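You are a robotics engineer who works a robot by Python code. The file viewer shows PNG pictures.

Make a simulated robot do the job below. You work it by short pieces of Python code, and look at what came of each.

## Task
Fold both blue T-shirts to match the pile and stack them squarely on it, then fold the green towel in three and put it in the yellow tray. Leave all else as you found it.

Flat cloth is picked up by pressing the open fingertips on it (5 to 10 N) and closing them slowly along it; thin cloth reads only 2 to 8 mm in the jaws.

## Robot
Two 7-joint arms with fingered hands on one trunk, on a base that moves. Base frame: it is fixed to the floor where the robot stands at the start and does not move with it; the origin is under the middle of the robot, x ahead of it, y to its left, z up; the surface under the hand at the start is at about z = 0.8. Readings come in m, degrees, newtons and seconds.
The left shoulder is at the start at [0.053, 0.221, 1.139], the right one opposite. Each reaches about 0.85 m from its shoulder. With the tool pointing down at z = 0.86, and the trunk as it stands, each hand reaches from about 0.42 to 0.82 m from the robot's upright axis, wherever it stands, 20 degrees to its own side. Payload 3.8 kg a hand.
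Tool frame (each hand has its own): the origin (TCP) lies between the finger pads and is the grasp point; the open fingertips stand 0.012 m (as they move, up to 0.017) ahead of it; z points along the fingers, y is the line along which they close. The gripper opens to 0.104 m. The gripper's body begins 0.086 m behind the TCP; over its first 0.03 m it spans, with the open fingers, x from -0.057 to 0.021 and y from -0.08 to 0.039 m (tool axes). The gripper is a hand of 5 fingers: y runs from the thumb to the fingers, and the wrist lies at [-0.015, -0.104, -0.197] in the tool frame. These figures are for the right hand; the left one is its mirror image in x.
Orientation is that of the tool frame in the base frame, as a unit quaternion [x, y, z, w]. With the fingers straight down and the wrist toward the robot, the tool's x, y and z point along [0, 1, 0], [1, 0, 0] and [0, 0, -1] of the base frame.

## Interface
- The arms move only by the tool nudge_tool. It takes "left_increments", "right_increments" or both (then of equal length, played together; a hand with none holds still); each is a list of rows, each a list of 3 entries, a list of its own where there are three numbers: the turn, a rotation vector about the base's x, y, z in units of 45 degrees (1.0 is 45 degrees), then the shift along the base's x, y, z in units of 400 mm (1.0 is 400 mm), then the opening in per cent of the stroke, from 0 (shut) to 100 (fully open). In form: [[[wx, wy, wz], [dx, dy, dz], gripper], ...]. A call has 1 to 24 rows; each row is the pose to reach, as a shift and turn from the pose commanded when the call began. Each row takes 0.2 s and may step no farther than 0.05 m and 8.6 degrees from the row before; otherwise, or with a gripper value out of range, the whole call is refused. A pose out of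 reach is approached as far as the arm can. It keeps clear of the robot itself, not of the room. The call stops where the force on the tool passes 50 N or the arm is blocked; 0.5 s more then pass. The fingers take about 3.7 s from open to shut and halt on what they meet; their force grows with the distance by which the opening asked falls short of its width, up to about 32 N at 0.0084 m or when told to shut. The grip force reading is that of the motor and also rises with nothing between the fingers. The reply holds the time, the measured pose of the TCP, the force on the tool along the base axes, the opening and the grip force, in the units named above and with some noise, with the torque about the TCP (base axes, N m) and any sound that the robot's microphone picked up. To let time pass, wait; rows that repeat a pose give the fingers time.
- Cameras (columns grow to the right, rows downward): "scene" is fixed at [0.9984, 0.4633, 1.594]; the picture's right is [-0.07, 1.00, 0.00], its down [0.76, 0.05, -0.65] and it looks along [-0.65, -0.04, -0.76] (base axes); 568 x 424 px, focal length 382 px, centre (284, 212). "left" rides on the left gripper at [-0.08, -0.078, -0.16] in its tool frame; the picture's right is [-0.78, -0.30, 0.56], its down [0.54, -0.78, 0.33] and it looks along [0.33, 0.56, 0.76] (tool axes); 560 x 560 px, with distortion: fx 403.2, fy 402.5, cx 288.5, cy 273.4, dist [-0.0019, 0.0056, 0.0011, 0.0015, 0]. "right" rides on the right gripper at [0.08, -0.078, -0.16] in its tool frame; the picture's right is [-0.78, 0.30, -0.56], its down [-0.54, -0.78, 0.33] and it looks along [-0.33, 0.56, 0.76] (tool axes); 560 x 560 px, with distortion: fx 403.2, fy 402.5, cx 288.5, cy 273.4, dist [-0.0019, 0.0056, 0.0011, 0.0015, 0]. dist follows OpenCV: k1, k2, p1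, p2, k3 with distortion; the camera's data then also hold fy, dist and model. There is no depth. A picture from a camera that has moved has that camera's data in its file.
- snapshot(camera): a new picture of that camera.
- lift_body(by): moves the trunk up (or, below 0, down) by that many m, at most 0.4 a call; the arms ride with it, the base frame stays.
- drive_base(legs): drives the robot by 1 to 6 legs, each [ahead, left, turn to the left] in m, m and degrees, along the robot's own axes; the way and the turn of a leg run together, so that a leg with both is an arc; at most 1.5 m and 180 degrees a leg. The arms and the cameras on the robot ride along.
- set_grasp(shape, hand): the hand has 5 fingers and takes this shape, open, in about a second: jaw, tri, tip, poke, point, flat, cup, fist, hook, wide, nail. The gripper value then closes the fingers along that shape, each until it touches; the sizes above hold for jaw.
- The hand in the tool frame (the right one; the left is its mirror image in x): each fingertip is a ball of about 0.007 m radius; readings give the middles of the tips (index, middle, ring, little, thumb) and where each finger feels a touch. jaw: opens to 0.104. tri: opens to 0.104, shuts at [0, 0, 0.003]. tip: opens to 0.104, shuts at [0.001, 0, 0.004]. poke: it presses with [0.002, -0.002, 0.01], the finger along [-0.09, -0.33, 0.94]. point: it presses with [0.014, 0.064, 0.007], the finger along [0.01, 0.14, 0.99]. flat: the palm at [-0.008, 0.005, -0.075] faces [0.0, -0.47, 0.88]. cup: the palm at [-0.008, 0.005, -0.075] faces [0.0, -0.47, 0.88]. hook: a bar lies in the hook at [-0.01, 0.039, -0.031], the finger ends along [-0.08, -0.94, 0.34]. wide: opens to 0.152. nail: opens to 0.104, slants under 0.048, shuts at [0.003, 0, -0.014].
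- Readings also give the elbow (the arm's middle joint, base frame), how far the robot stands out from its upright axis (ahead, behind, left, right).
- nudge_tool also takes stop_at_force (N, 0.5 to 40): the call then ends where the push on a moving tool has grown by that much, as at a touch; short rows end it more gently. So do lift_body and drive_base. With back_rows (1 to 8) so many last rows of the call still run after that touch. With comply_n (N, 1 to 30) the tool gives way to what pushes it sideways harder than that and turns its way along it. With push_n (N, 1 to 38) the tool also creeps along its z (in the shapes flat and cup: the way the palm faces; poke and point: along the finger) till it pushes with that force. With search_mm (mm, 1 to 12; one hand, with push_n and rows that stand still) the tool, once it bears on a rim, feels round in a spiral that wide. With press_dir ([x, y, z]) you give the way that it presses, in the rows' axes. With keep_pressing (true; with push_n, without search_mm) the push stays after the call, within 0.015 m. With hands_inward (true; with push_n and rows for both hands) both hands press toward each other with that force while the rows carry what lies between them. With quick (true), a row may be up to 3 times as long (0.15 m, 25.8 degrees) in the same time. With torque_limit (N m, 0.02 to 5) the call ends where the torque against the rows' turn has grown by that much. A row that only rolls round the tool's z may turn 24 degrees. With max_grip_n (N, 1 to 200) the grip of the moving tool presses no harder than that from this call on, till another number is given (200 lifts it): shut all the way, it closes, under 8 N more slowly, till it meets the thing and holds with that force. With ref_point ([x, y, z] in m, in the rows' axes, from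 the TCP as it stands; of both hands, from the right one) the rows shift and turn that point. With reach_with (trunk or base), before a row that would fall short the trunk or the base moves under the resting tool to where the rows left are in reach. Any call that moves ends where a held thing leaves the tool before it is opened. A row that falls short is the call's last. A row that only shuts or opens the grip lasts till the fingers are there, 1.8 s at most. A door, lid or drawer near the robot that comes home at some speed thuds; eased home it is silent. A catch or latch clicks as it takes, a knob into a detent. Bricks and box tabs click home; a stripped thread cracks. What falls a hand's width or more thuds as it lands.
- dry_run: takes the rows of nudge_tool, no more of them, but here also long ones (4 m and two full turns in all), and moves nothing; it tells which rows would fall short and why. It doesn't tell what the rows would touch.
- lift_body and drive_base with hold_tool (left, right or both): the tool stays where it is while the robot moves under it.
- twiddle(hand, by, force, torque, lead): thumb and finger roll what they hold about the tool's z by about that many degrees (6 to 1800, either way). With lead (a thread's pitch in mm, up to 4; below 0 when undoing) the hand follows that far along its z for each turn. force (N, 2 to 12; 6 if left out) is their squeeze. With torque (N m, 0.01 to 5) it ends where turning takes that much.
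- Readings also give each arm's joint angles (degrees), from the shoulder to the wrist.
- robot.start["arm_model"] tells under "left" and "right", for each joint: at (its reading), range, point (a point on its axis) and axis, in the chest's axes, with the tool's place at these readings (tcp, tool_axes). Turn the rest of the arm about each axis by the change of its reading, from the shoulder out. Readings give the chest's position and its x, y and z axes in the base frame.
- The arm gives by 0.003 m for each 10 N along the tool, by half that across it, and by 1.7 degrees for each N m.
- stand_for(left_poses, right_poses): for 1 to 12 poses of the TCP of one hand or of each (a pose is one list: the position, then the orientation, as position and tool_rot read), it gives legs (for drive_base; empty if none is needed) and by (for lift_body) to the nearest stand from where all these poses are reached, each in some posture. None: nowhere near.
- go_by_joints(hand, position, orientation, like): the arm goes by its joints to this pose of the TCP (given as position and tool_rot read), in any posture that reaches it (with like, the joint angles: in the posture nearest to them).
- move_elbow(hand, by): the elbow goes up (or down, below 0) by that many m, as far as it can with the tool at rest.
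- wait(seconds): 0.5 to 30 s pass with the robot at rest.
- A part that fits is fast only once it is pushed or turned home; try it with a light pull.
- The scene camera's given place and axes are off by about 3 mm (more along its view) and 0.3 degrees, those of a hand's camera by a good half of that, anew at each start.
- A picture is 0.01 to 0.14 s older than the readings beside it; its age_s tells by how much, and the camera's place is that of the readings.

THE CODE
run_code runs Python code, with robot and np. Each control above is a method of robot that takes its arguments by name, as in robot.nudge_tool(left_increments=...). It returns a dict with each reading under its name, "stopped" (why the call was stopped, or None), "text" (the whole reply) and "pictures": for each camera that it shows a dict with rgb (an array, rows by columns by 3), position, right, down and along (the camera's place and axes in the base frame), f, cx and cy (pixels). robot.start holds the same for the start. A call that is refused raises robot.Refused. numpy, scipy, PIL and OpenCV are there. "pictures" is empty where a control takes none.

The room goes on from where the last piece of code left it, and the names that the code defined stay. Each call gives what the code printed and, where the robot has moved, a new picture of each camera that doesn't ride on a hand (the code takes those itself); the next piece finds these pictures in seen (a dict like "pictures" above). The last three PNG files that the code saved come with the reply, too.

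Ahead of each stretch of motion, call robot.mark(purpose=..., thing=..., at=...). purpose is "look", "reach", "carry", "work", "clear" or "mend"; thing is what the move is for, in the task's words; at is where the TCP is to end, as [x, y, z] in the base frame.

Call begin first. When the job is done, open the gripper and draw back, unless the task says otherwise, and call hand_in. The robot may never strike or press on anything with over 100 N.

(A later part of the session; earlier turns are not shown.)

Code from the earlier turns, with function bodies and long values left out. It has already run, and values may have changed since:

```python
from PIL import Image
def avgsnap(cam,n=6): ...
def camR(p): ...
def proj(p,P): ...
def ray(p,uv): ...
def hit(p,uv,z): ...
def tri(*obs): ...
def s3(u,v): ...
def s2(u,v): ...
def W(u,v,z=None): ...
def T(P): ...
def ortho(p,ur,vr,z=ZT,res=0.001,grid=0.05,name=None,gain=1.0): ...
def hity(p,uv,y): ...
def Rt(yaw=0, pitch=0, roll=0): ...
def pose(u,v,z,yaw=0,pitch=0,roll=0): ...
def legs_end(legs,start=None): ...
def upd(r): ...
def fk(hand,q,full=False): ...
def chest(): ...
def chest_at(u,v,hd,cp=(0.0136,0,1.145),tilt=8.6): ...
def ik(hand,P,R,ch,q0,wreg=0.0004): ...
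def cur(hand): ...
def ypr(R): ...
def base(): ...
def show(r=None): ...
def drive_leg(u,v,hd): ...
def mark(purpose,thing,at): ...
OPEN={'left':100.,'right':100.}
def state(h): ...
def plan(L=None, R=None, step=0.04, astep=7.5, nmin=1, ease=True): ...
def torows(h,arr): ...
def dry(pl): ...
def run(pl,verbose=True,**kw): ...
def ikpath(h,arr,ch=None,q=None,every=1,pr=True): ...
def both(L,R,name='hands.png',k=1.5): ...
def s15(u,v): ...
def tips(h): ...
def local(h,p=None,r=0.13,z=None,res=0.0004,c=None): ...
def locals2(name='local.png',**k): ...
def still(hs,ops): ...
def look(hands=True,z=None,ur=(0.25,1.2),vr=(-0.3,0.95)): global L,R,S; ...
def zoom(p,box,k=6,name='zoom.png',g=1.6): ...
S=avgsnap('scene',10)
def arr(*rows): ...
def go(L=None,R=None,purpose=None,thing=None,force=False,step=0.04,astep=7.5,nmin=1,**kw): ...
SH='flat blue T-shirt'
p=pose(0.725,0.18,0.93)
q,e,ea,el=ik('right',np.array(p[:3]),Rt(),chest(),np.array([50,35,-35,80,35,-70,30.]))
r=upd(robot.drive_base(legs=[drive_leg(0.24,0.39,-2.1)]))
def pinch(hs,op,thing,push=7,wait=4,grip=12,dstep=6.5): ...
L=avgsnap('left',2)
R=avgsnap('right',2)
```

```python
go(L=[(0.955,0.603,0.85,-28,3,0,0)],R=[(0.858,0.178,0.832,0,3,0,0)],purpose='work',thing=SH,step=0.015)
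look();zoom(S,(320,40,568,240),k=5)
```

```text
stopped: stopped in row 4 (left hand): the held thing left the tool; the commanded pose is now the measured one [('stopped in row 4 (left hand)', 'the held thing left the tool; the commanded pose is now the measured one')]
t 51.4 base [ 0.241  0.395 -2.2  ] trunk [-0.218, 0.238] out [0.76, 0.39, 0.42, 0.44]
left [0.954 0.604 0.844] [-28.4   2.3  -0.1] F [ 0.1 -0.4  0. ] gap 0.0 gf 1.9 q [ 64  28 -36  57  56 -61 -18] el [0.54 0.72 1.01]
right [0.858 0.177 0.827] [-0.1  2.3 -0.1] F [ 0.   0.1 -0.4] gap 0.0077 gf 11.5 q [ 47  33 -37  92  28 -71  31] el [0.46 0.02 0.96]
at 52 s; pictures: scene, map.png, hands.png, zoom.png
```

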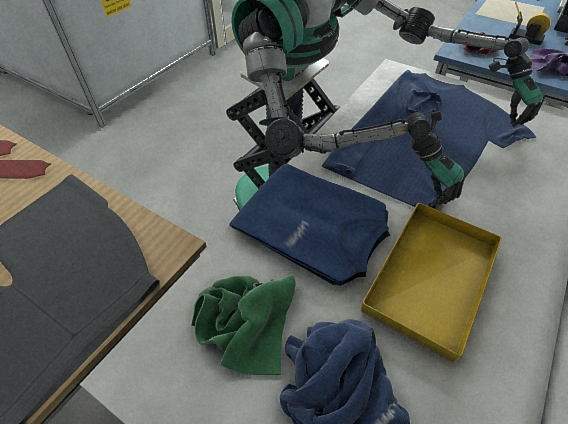

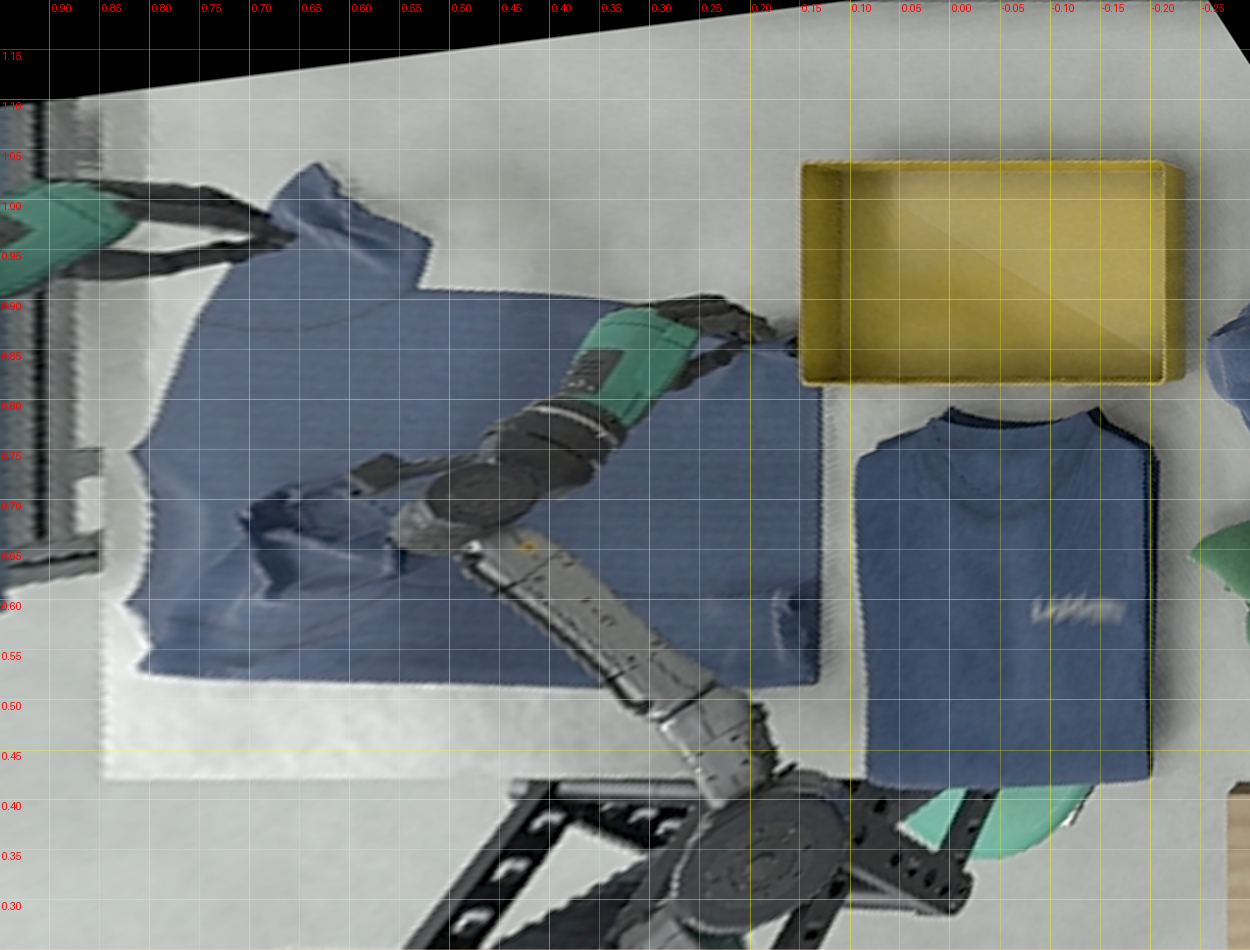

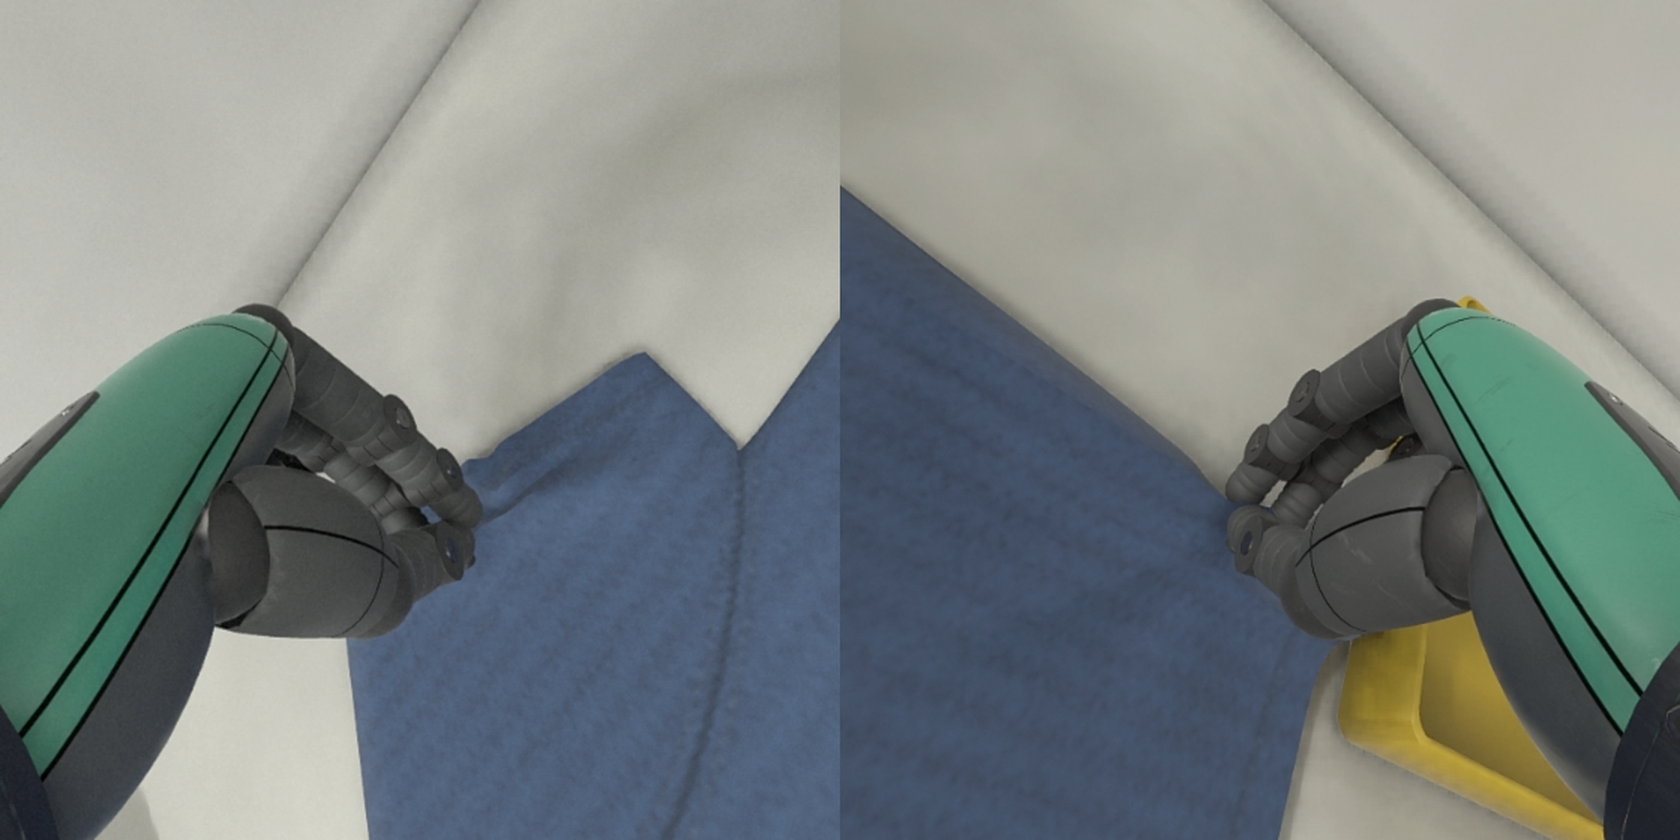

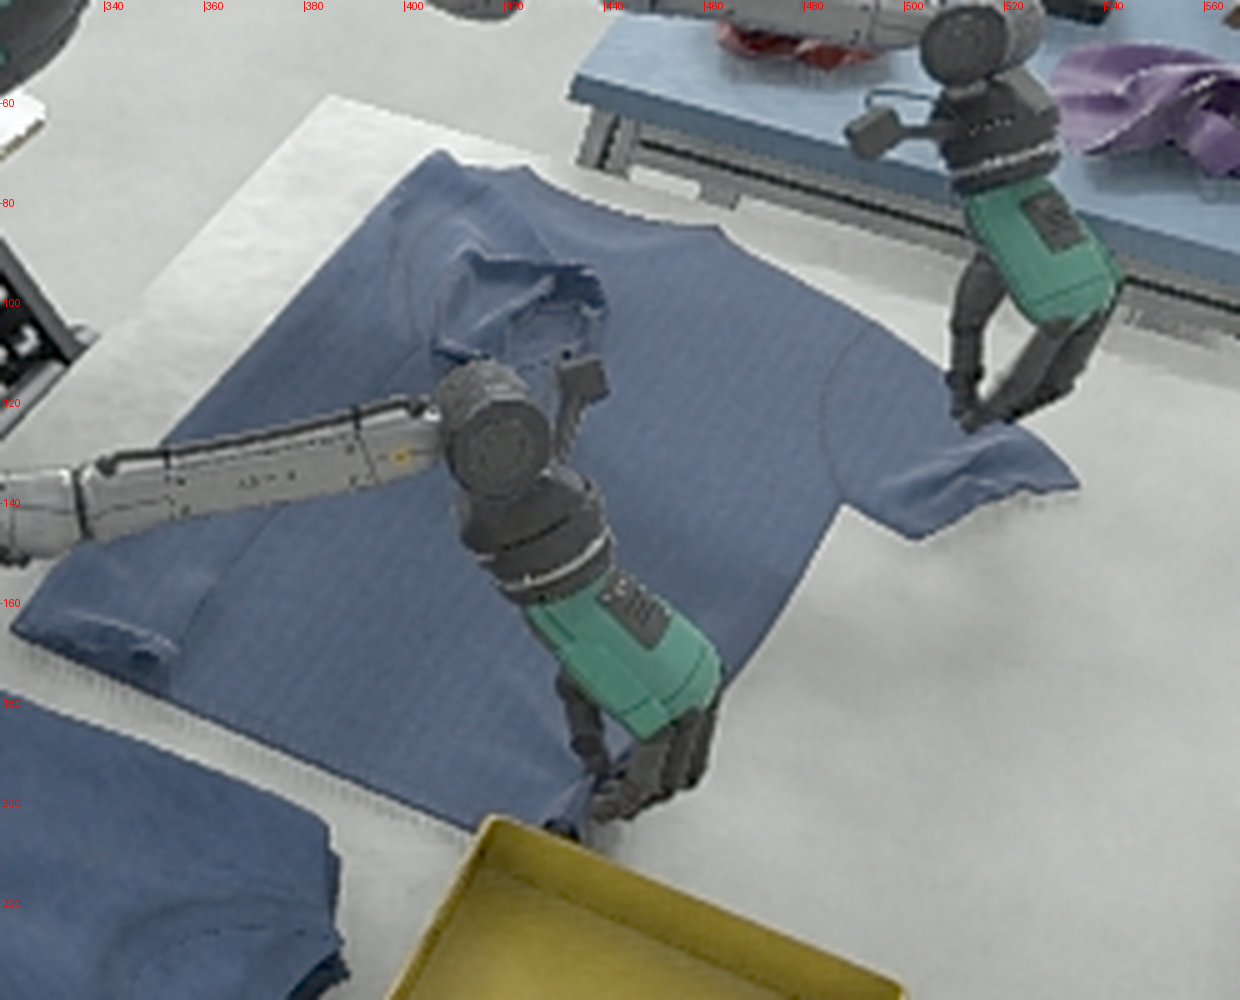

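```python
locals2(z=0.804)
```

```text
at 52 s; pictures: local.png
```

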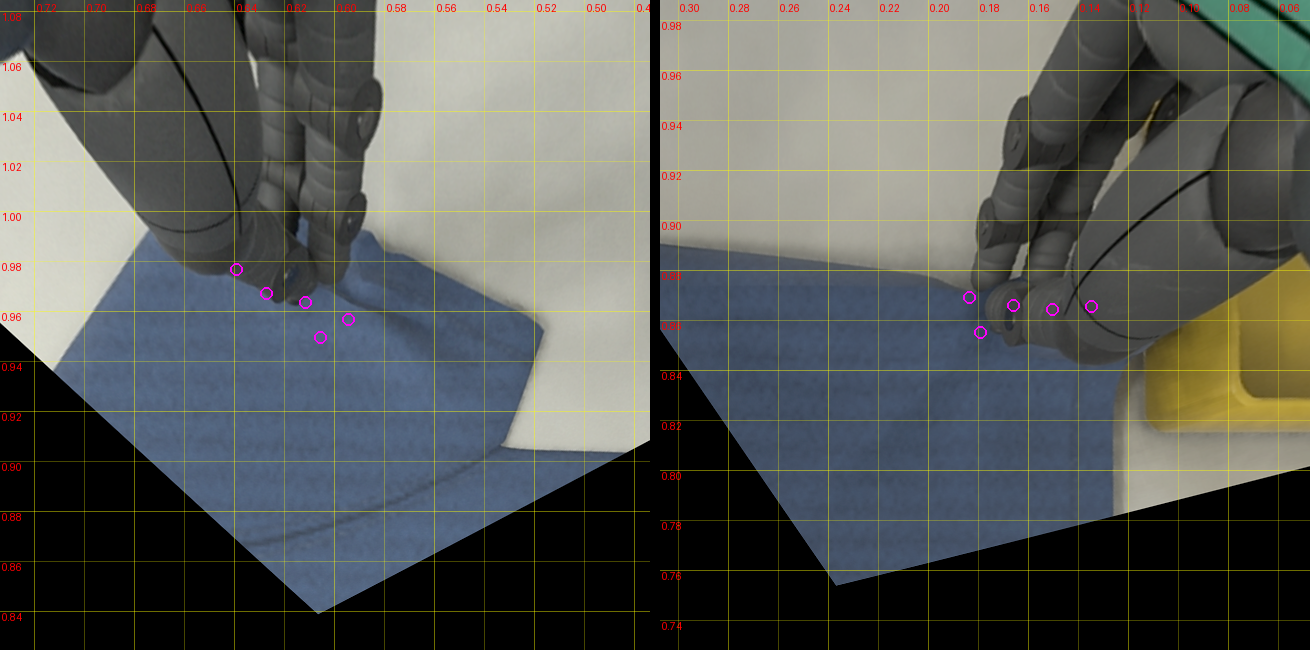

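```python
mark('mend',SH,(0.962,0.612,0.812))
pl={'left':arr((0.957,0.607,0.842,-29,2,0,12),(0.96,0.61,0.836,-30,1,0,24),(0.962,0.612,0.83,-30,1,0,38),(0.962,0.612,0.825,-30,1,0,38),(0.962,0.612,0.82,-30,1,0,38),(0.962,0.612,0.816,-30,1,0,38),(0.962,0.612,0.812,-30,1,0,38))}
run(pl)
pinch(['left'],38,SH,wait=4,grip=20)
go(L=[(0.952,0.612,0.85,-27,3,0,0)],purpose='work',thing=SH,step=0.015)
look();zoom(S,(320,40,568,240),k=5)
```

```text
stopped: None []
t 54.0 base [ 0.241  0.395 -2.2  ] trunk [-0.218, 0.238] out [0.78, 0.39, 0.4, 0.44]
left [0.962 0.612 0.812] [-30.    1.   -0.1] F [ 0.1 -0.3  0.2] gap 0.0387 gf 0.0 q [ 66  24 -36  46  58 -58 -26] el [0.55 0.71 1.01]
right [0.858 0.177 0.826] [-0.1  2.3 -0.1] F [-0.2  0.1 -0.4] gap 0.0055 gf 11.9 q [ 47  33 -37  92  28 -71  31] el [0.46 0.02 0.96]
stopped: None [('left_mean force', [0.1, -0.08, 5.78]), ('right_mean force', [-0.06, -0.05, -0.34])]
t 57.7 base [ 0.241  0.395 -2.2  ] trunk [-0.218, 0.238] out [0.77, 0.39, 0.39, 0.44]
left [0.963 0.611 0.808] [-29.9   1.4   0. ] F [0.5 0.5 7.2] gap 0.0097 gf 20.1 q [ 65  24 -36  46  58 -57 -26] el [0.55 0.7  1.01]
right [0.858 0.177 0.827] [-0.1  2.3 -0.1] F [ 0.   0.  -0.3] gap 0.0055 gf 11.6 q [ 47  33 -37  92  28 -71  31] el [0.46 0.02 0.96]
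stopped: None []
t 59.0 base [ 0.241  0.395 -2.2  ] trunk [-0.218, 0.238] out [0.76, 0.39, 0.42, 0.44]
left [0.951 0.612 0.845] [-27.    2.5   0. ] F [-0.1 -0.3 -0.2] gap 0.0088 gf 20.1 q [ 63  29 -35  59  55 -61 -16] el [0.53 0.73 1.  ]
right [0.858 0.177 0.827] [-0.1  2.3 -0.1] F [-0.2 -0.  -0.2] gap 0.0055 gf 12.0 q [ 47  33 -37  92  28 -71  31] el [0.46 0.02 0.96]
at 60 s; pictures: scene, map.png, hands.png, zoom.png
```

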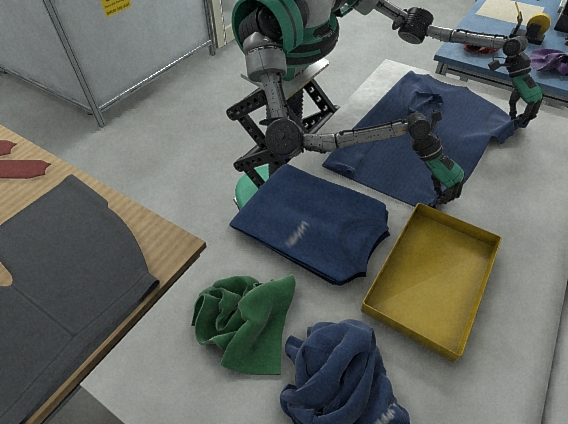

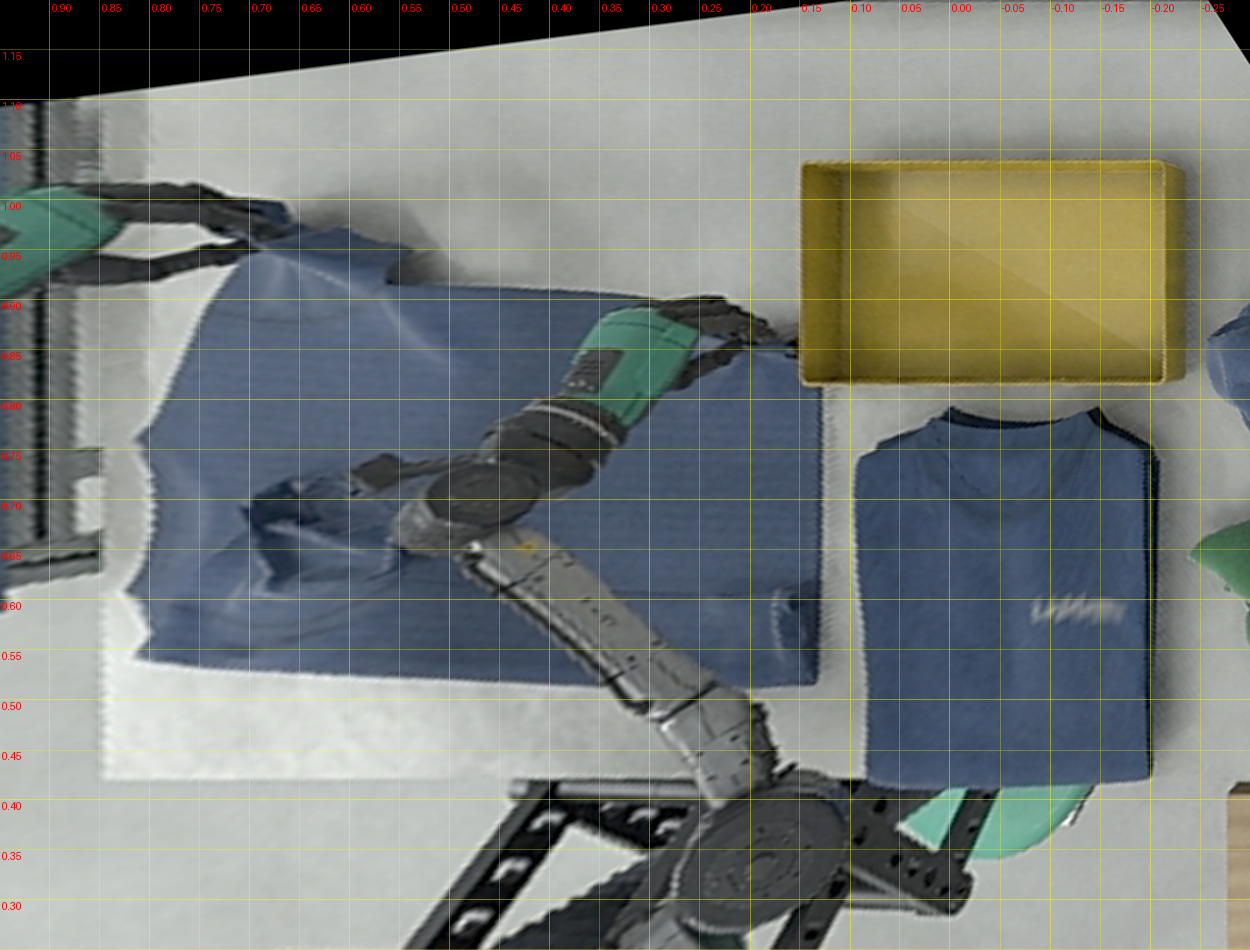

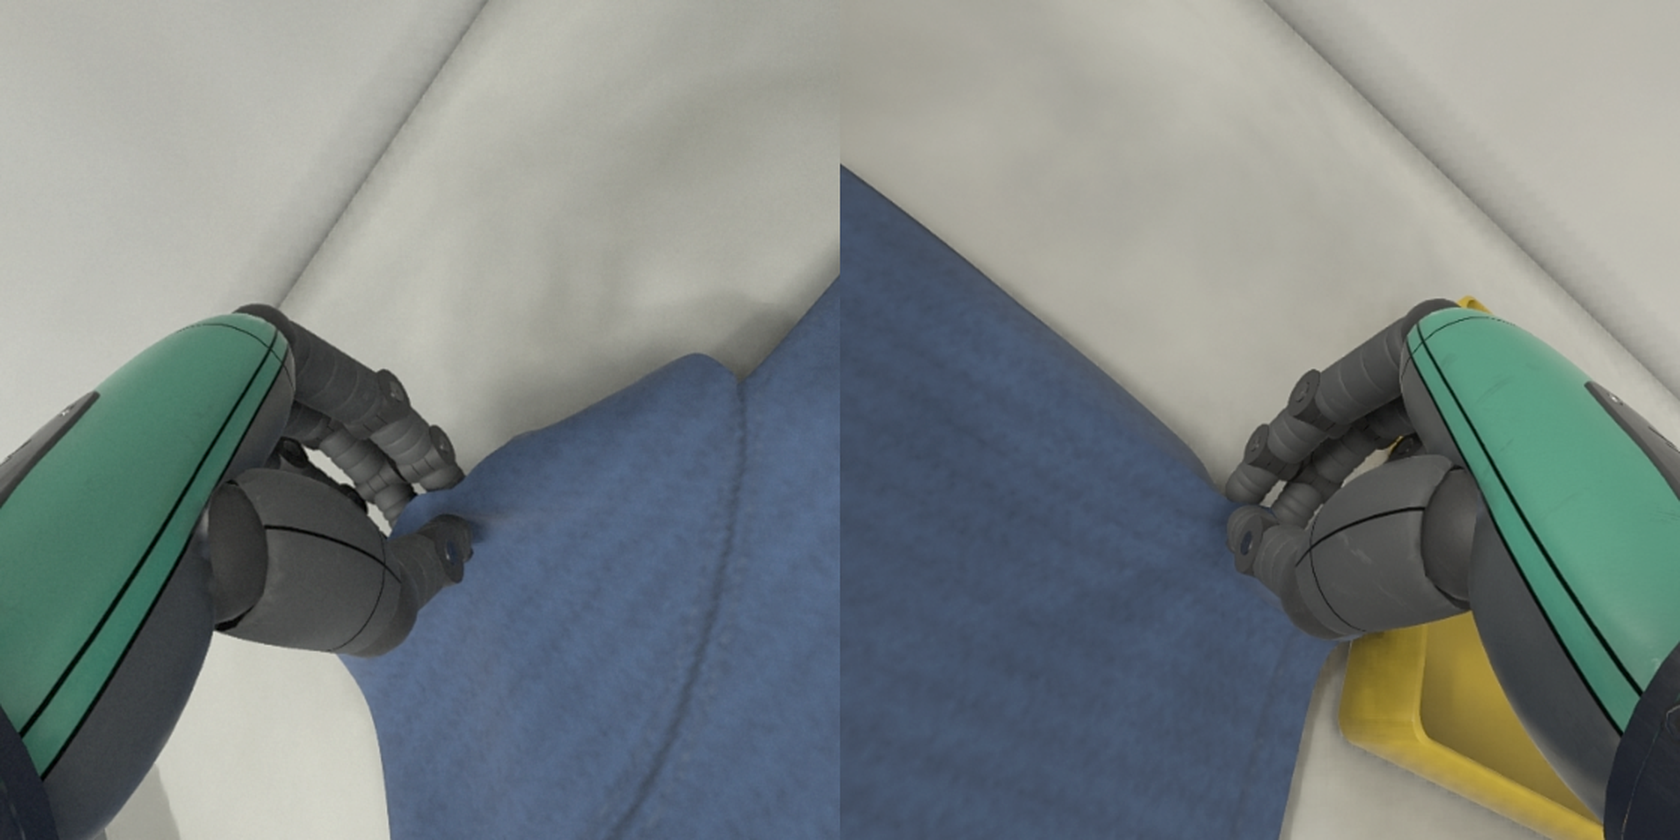

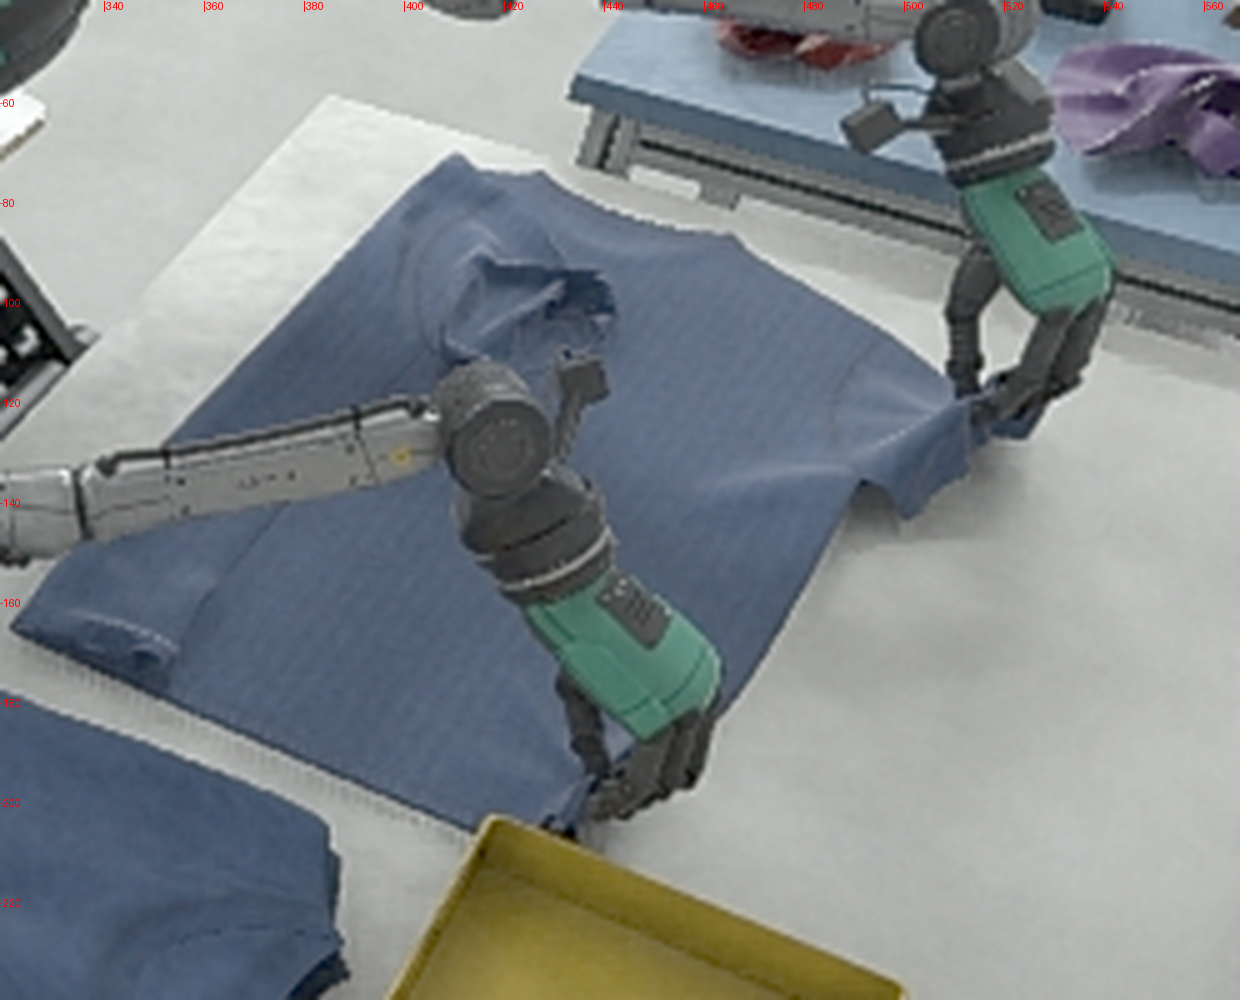

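```python
Lw=[(0.91,0.612,0.90,-18,6,0,0),(0.815,0.612,0.935,0,10,0,0),(0.72,0.612,0.89,15,12,0,0),(0.672,0.612,0.84,25,12,0,0)]
Rw=[(0.84,0.177,0.85,0,8,0,0),(0.797,0.177,0.866,0,16,0,0),(0.757,0.177,0.85,0,24,0,0),(0.737,0.177,0.83,0,30,0,0)]
go(L=Lw,R=Rw,purpose='work',thing=SH,step=0.028)
look();zoom(S,(300,40,548,240),k=5)
```

```text
stopped: None []
t 63.8 base [ 0.241  0.395 -2.2  ] trunk [-0.218, 0.238] out [0.54, 0.39, 0.52, 0.52]
left [0.672 0.612 0.84 ] [24.9 12.3  0.1] F [ 0.3 -0.3 -0.2] gap 0.0084 gf 20.2 q [ 14  54 -33 140  -1 -95  77] el [0.35 0.83 0.96]
right [0.737 0.178 0.83 ] [ 0.3 29.9 -0. ] F [0.1 0.3 0. ] gap 0.0055 gf 12.0 q [  6  51 -27 129 -12 -51  62] el [ 0.3  -0.05  0.94]
at 64 s; pictures: scene, map.png, hands.png, zoom.png
```

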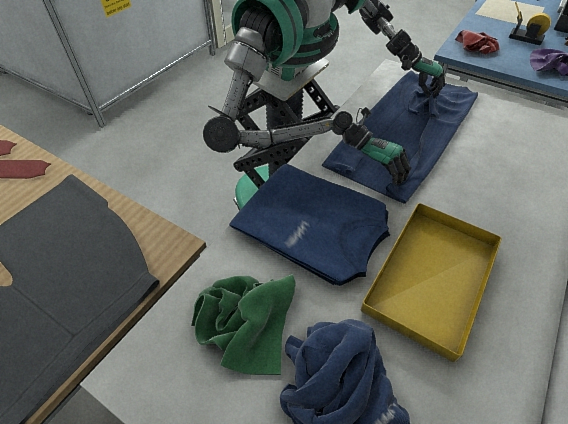

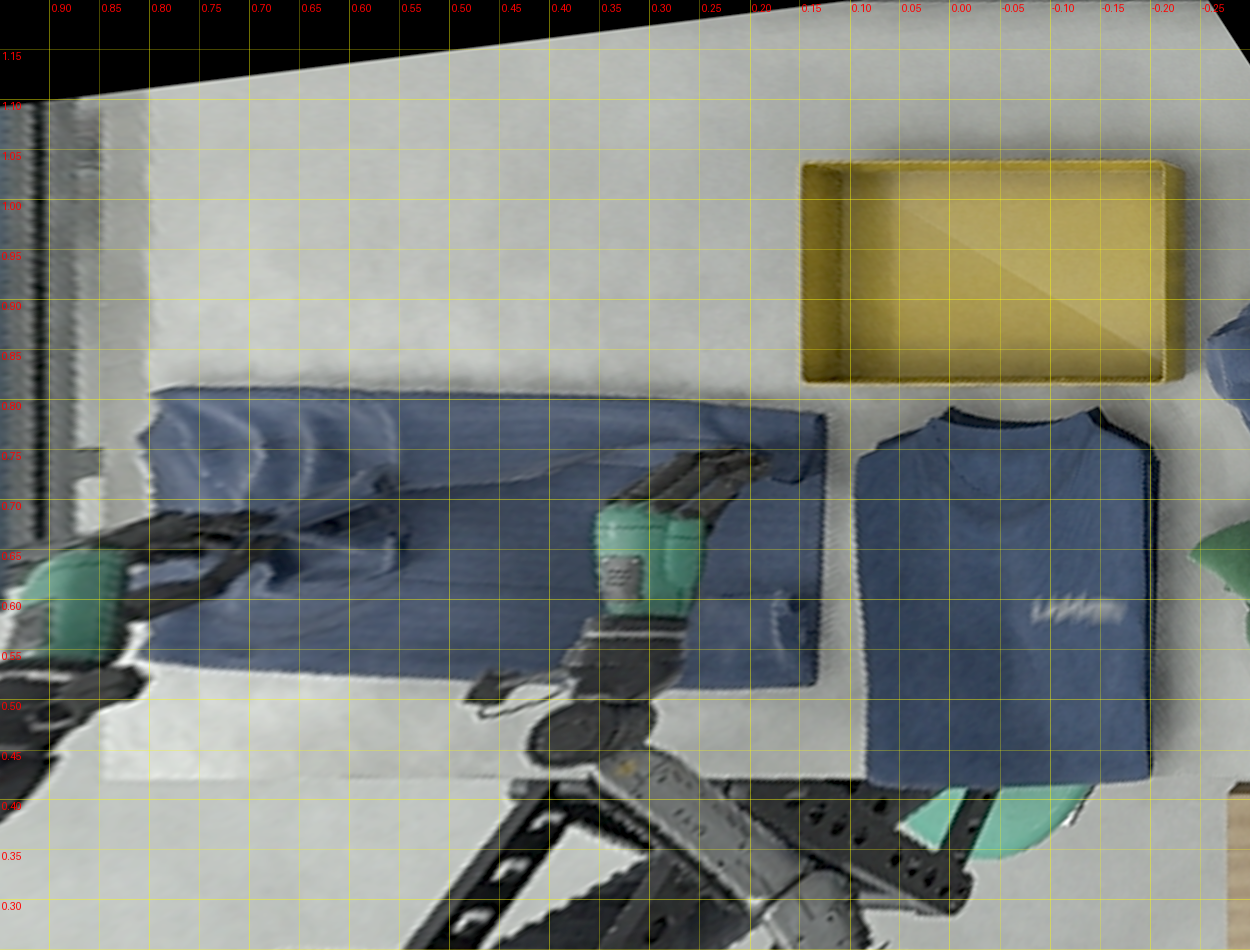

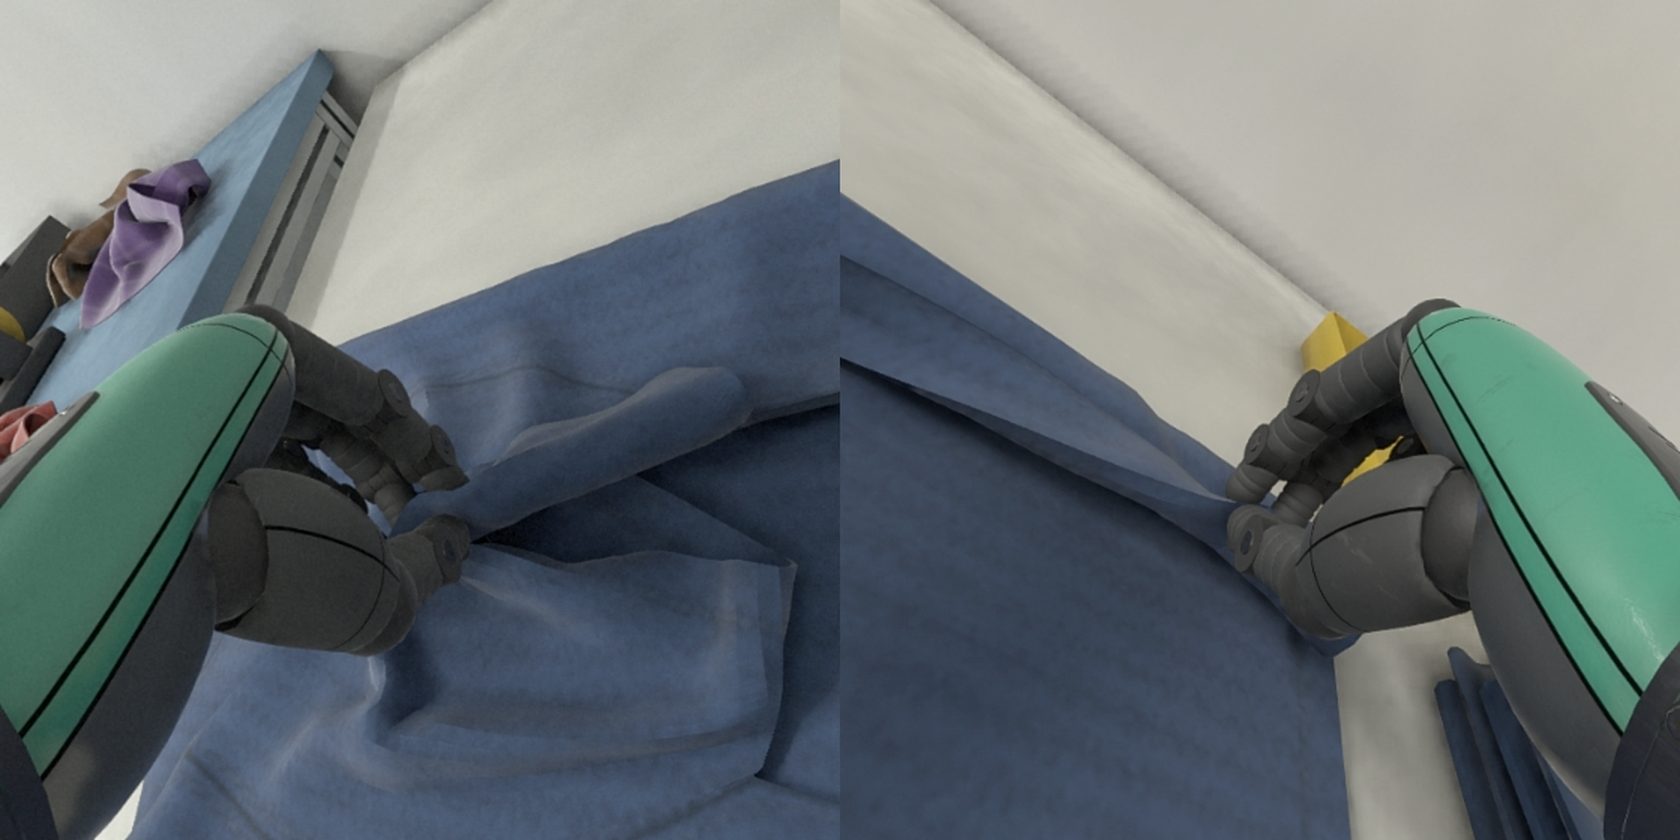

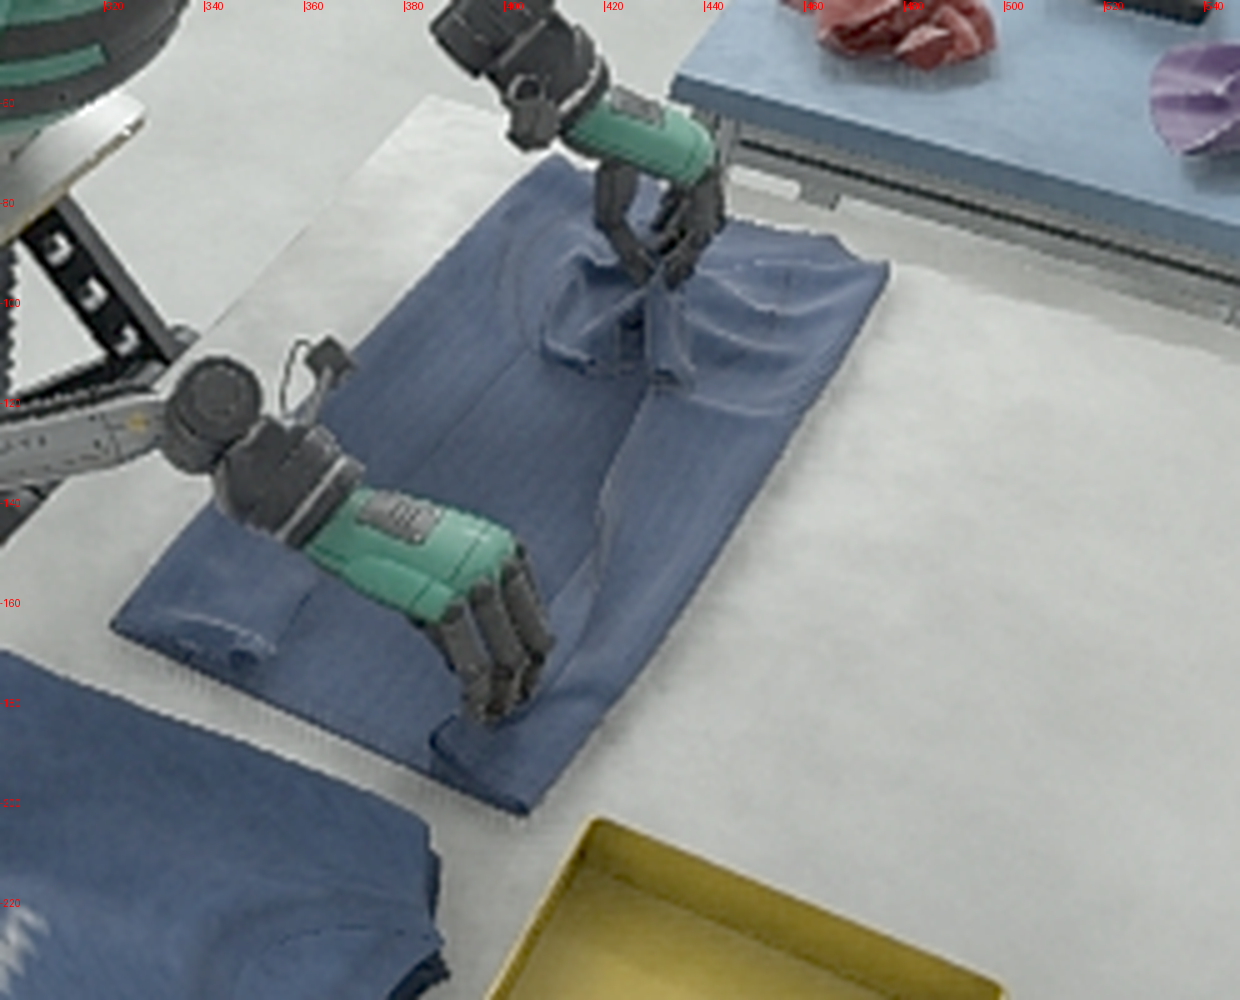

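```python
mark('clear',SH,(0.60,0.612,0.838))
pl={'left':arr((0.672,0.612,0.839,25,10,0,8),(0.672,0.612,0.838,25,8,0,16),(0.672,0.612,0.837,25,6,0,22)),
    'right':arr((0.736,0.175,0.829,0,25,0,8),(0.734,0.172,0.827,0,19,0,16),(0.732,0.17,0.825,0,13,0,22))}
run(pl)
r=upd(robot.drive_base(legs=[drive_leg(0.155,0.39,-2.2)]));show(r)
look();zoom(S,(300,40,548,240),k=5)
```

```text
stopped: None []
t 64.9 base [ 0.241  0.395 -2.2  ] trunk [-0.218, 0.238] out [0.55, 0.39, 0.52, 0.52]
left [0.672 0.612 0.836] [25.   6.  -0.3] F [-0.2  0.2 -0.2] gap 0.0222 gf 0.0 q [ 16  53 -30 138   8 -96  75] el [0.36 0.83 0.96]
right [0.732 0.169 0.824] [-0.4 12.8 -0.1] F [-0.   0.2  0. ] gap 0.0233 gf 0.0 q [ 19  53 -30 126  14 -65  50] el [ 0.34 -0.06  0.96]
stopped: None []
t 70.7 base [ 0.155  0.391 -2.2  ] trunk [-0.218, 0.238] out [0.55, 0.38, 0.52, 0.52]
left [0.584 0.606 0.838] [25.   6.  -0.1] F [-0.2 -0.2 -0.1] gap 0.0231 gf 0.1 q [ 17  53 -30 138   8 -96  74] el [0.27 0.83 0.96]
right [0.644 0.164 0.825] [-0.4 13.  -0.1] F [-0.3  0.1  0. ] gap 0.0242 gf 0.0 q [ 19  52 -30 126  14 -65  50] el [ 0.25 -0.06  0.96]
at 71 s; pictures: scene, map.png, hands.png, zoom.png
```

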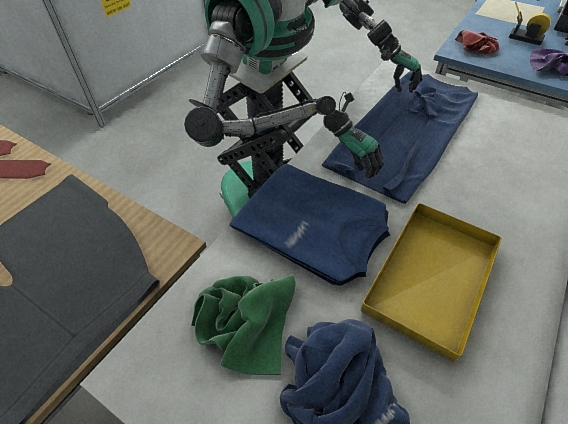

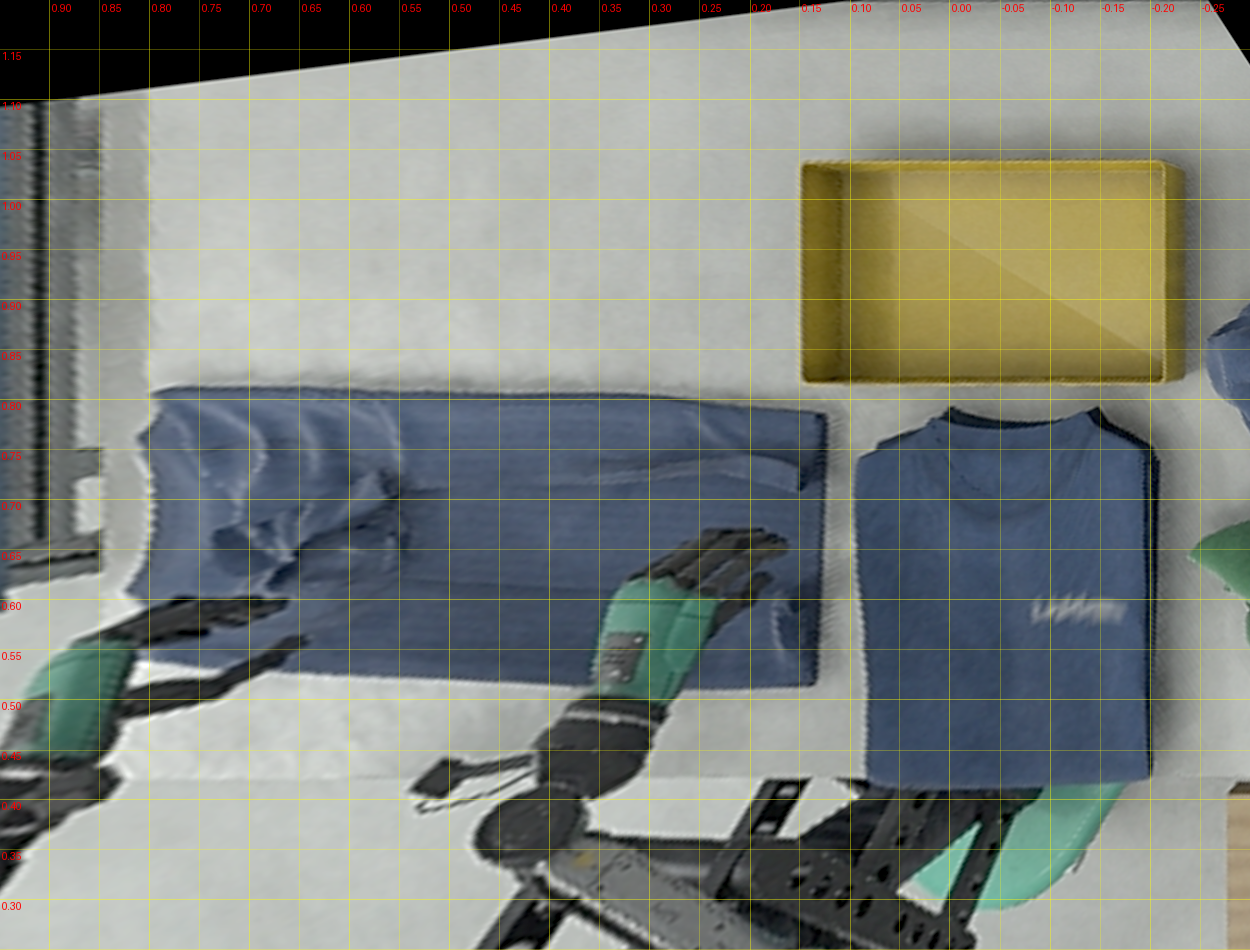

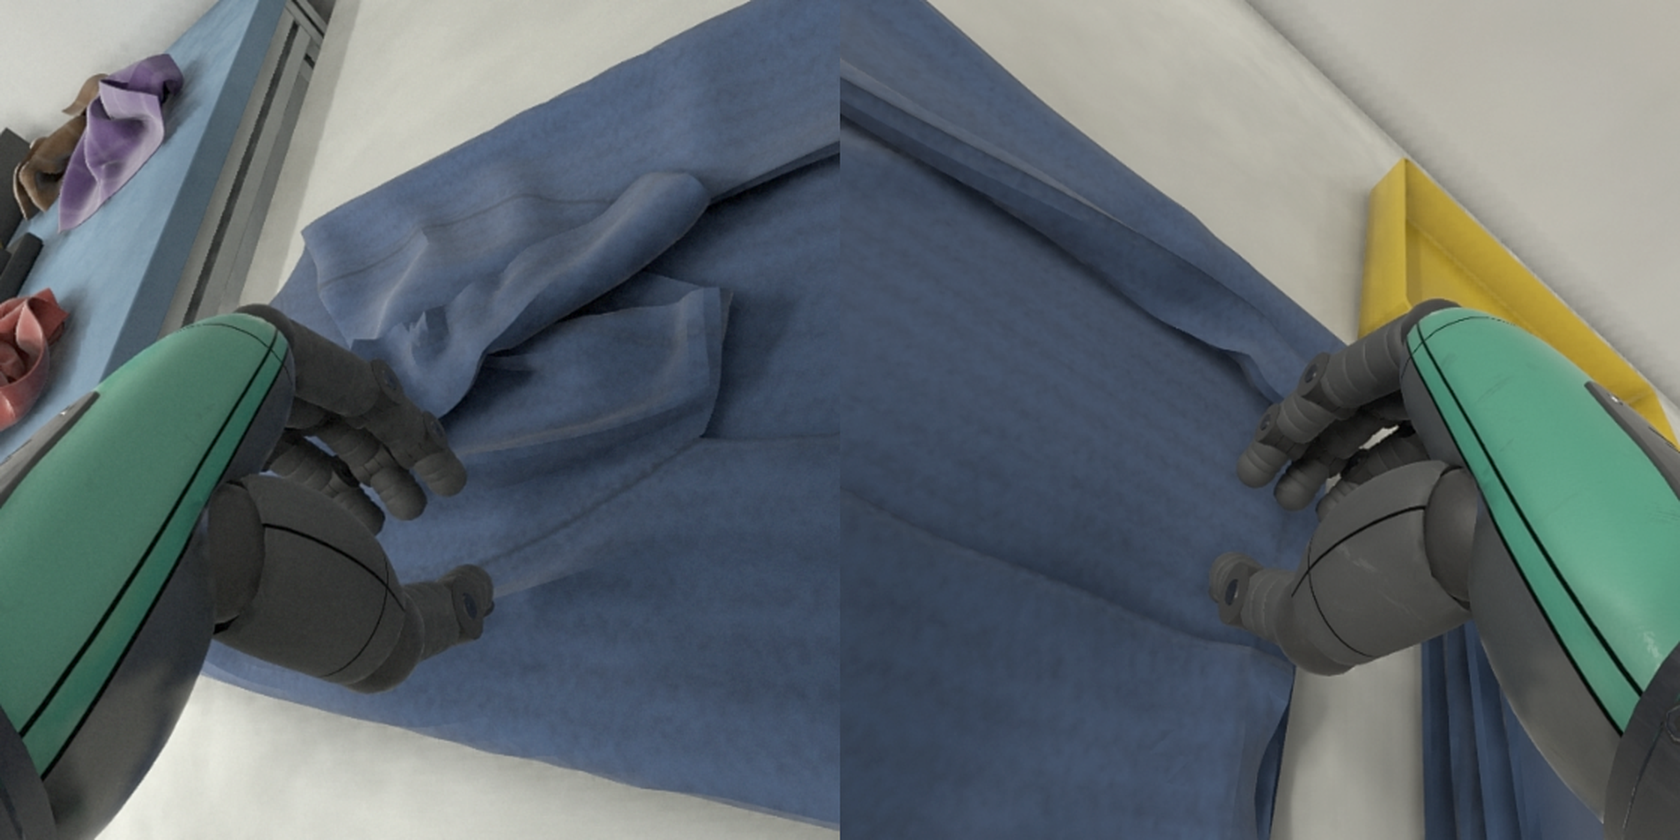

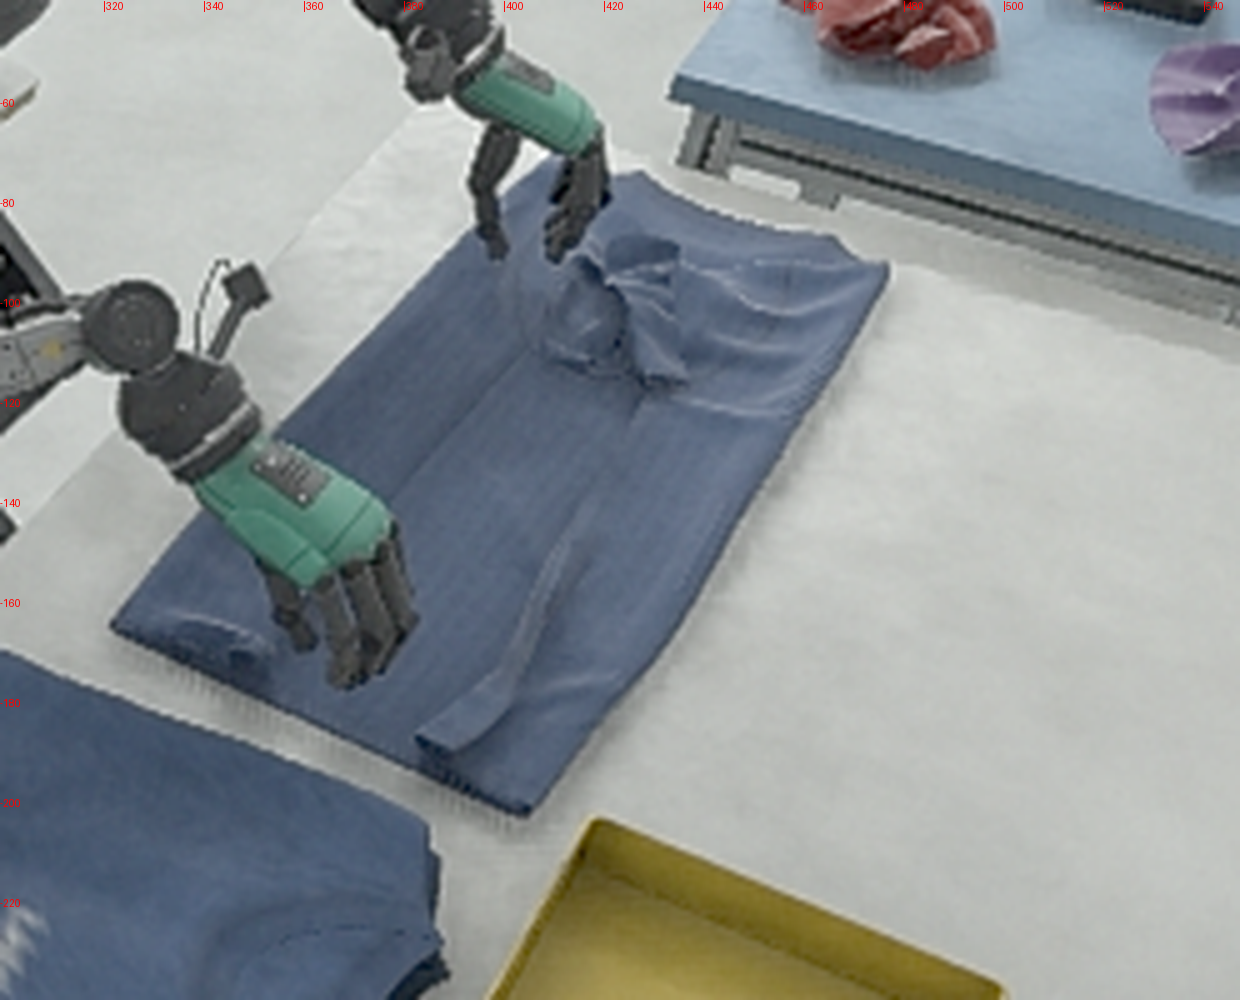

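```python
a=ortho(L,(0.5,0.85),(0.45,0.82),z=0.825,res=0.0005,gain=1.5);b=ortho(avgsnap('scene',8),(0.5,0.85),(0.45,0.82),z=0.825,res=0.0005,gain=1.8)
def side(ims,name):
    I=Image.new('RGB',(sum(i.width+6 for i in ims),max(i.height for i in ims)));x=0
    for i in ims: I.paste(i,(x,0));x+=i.width+6
    I.save(name)
side([a,b],'local.png')
```

```text
at 71 s; pictures: local.png
```

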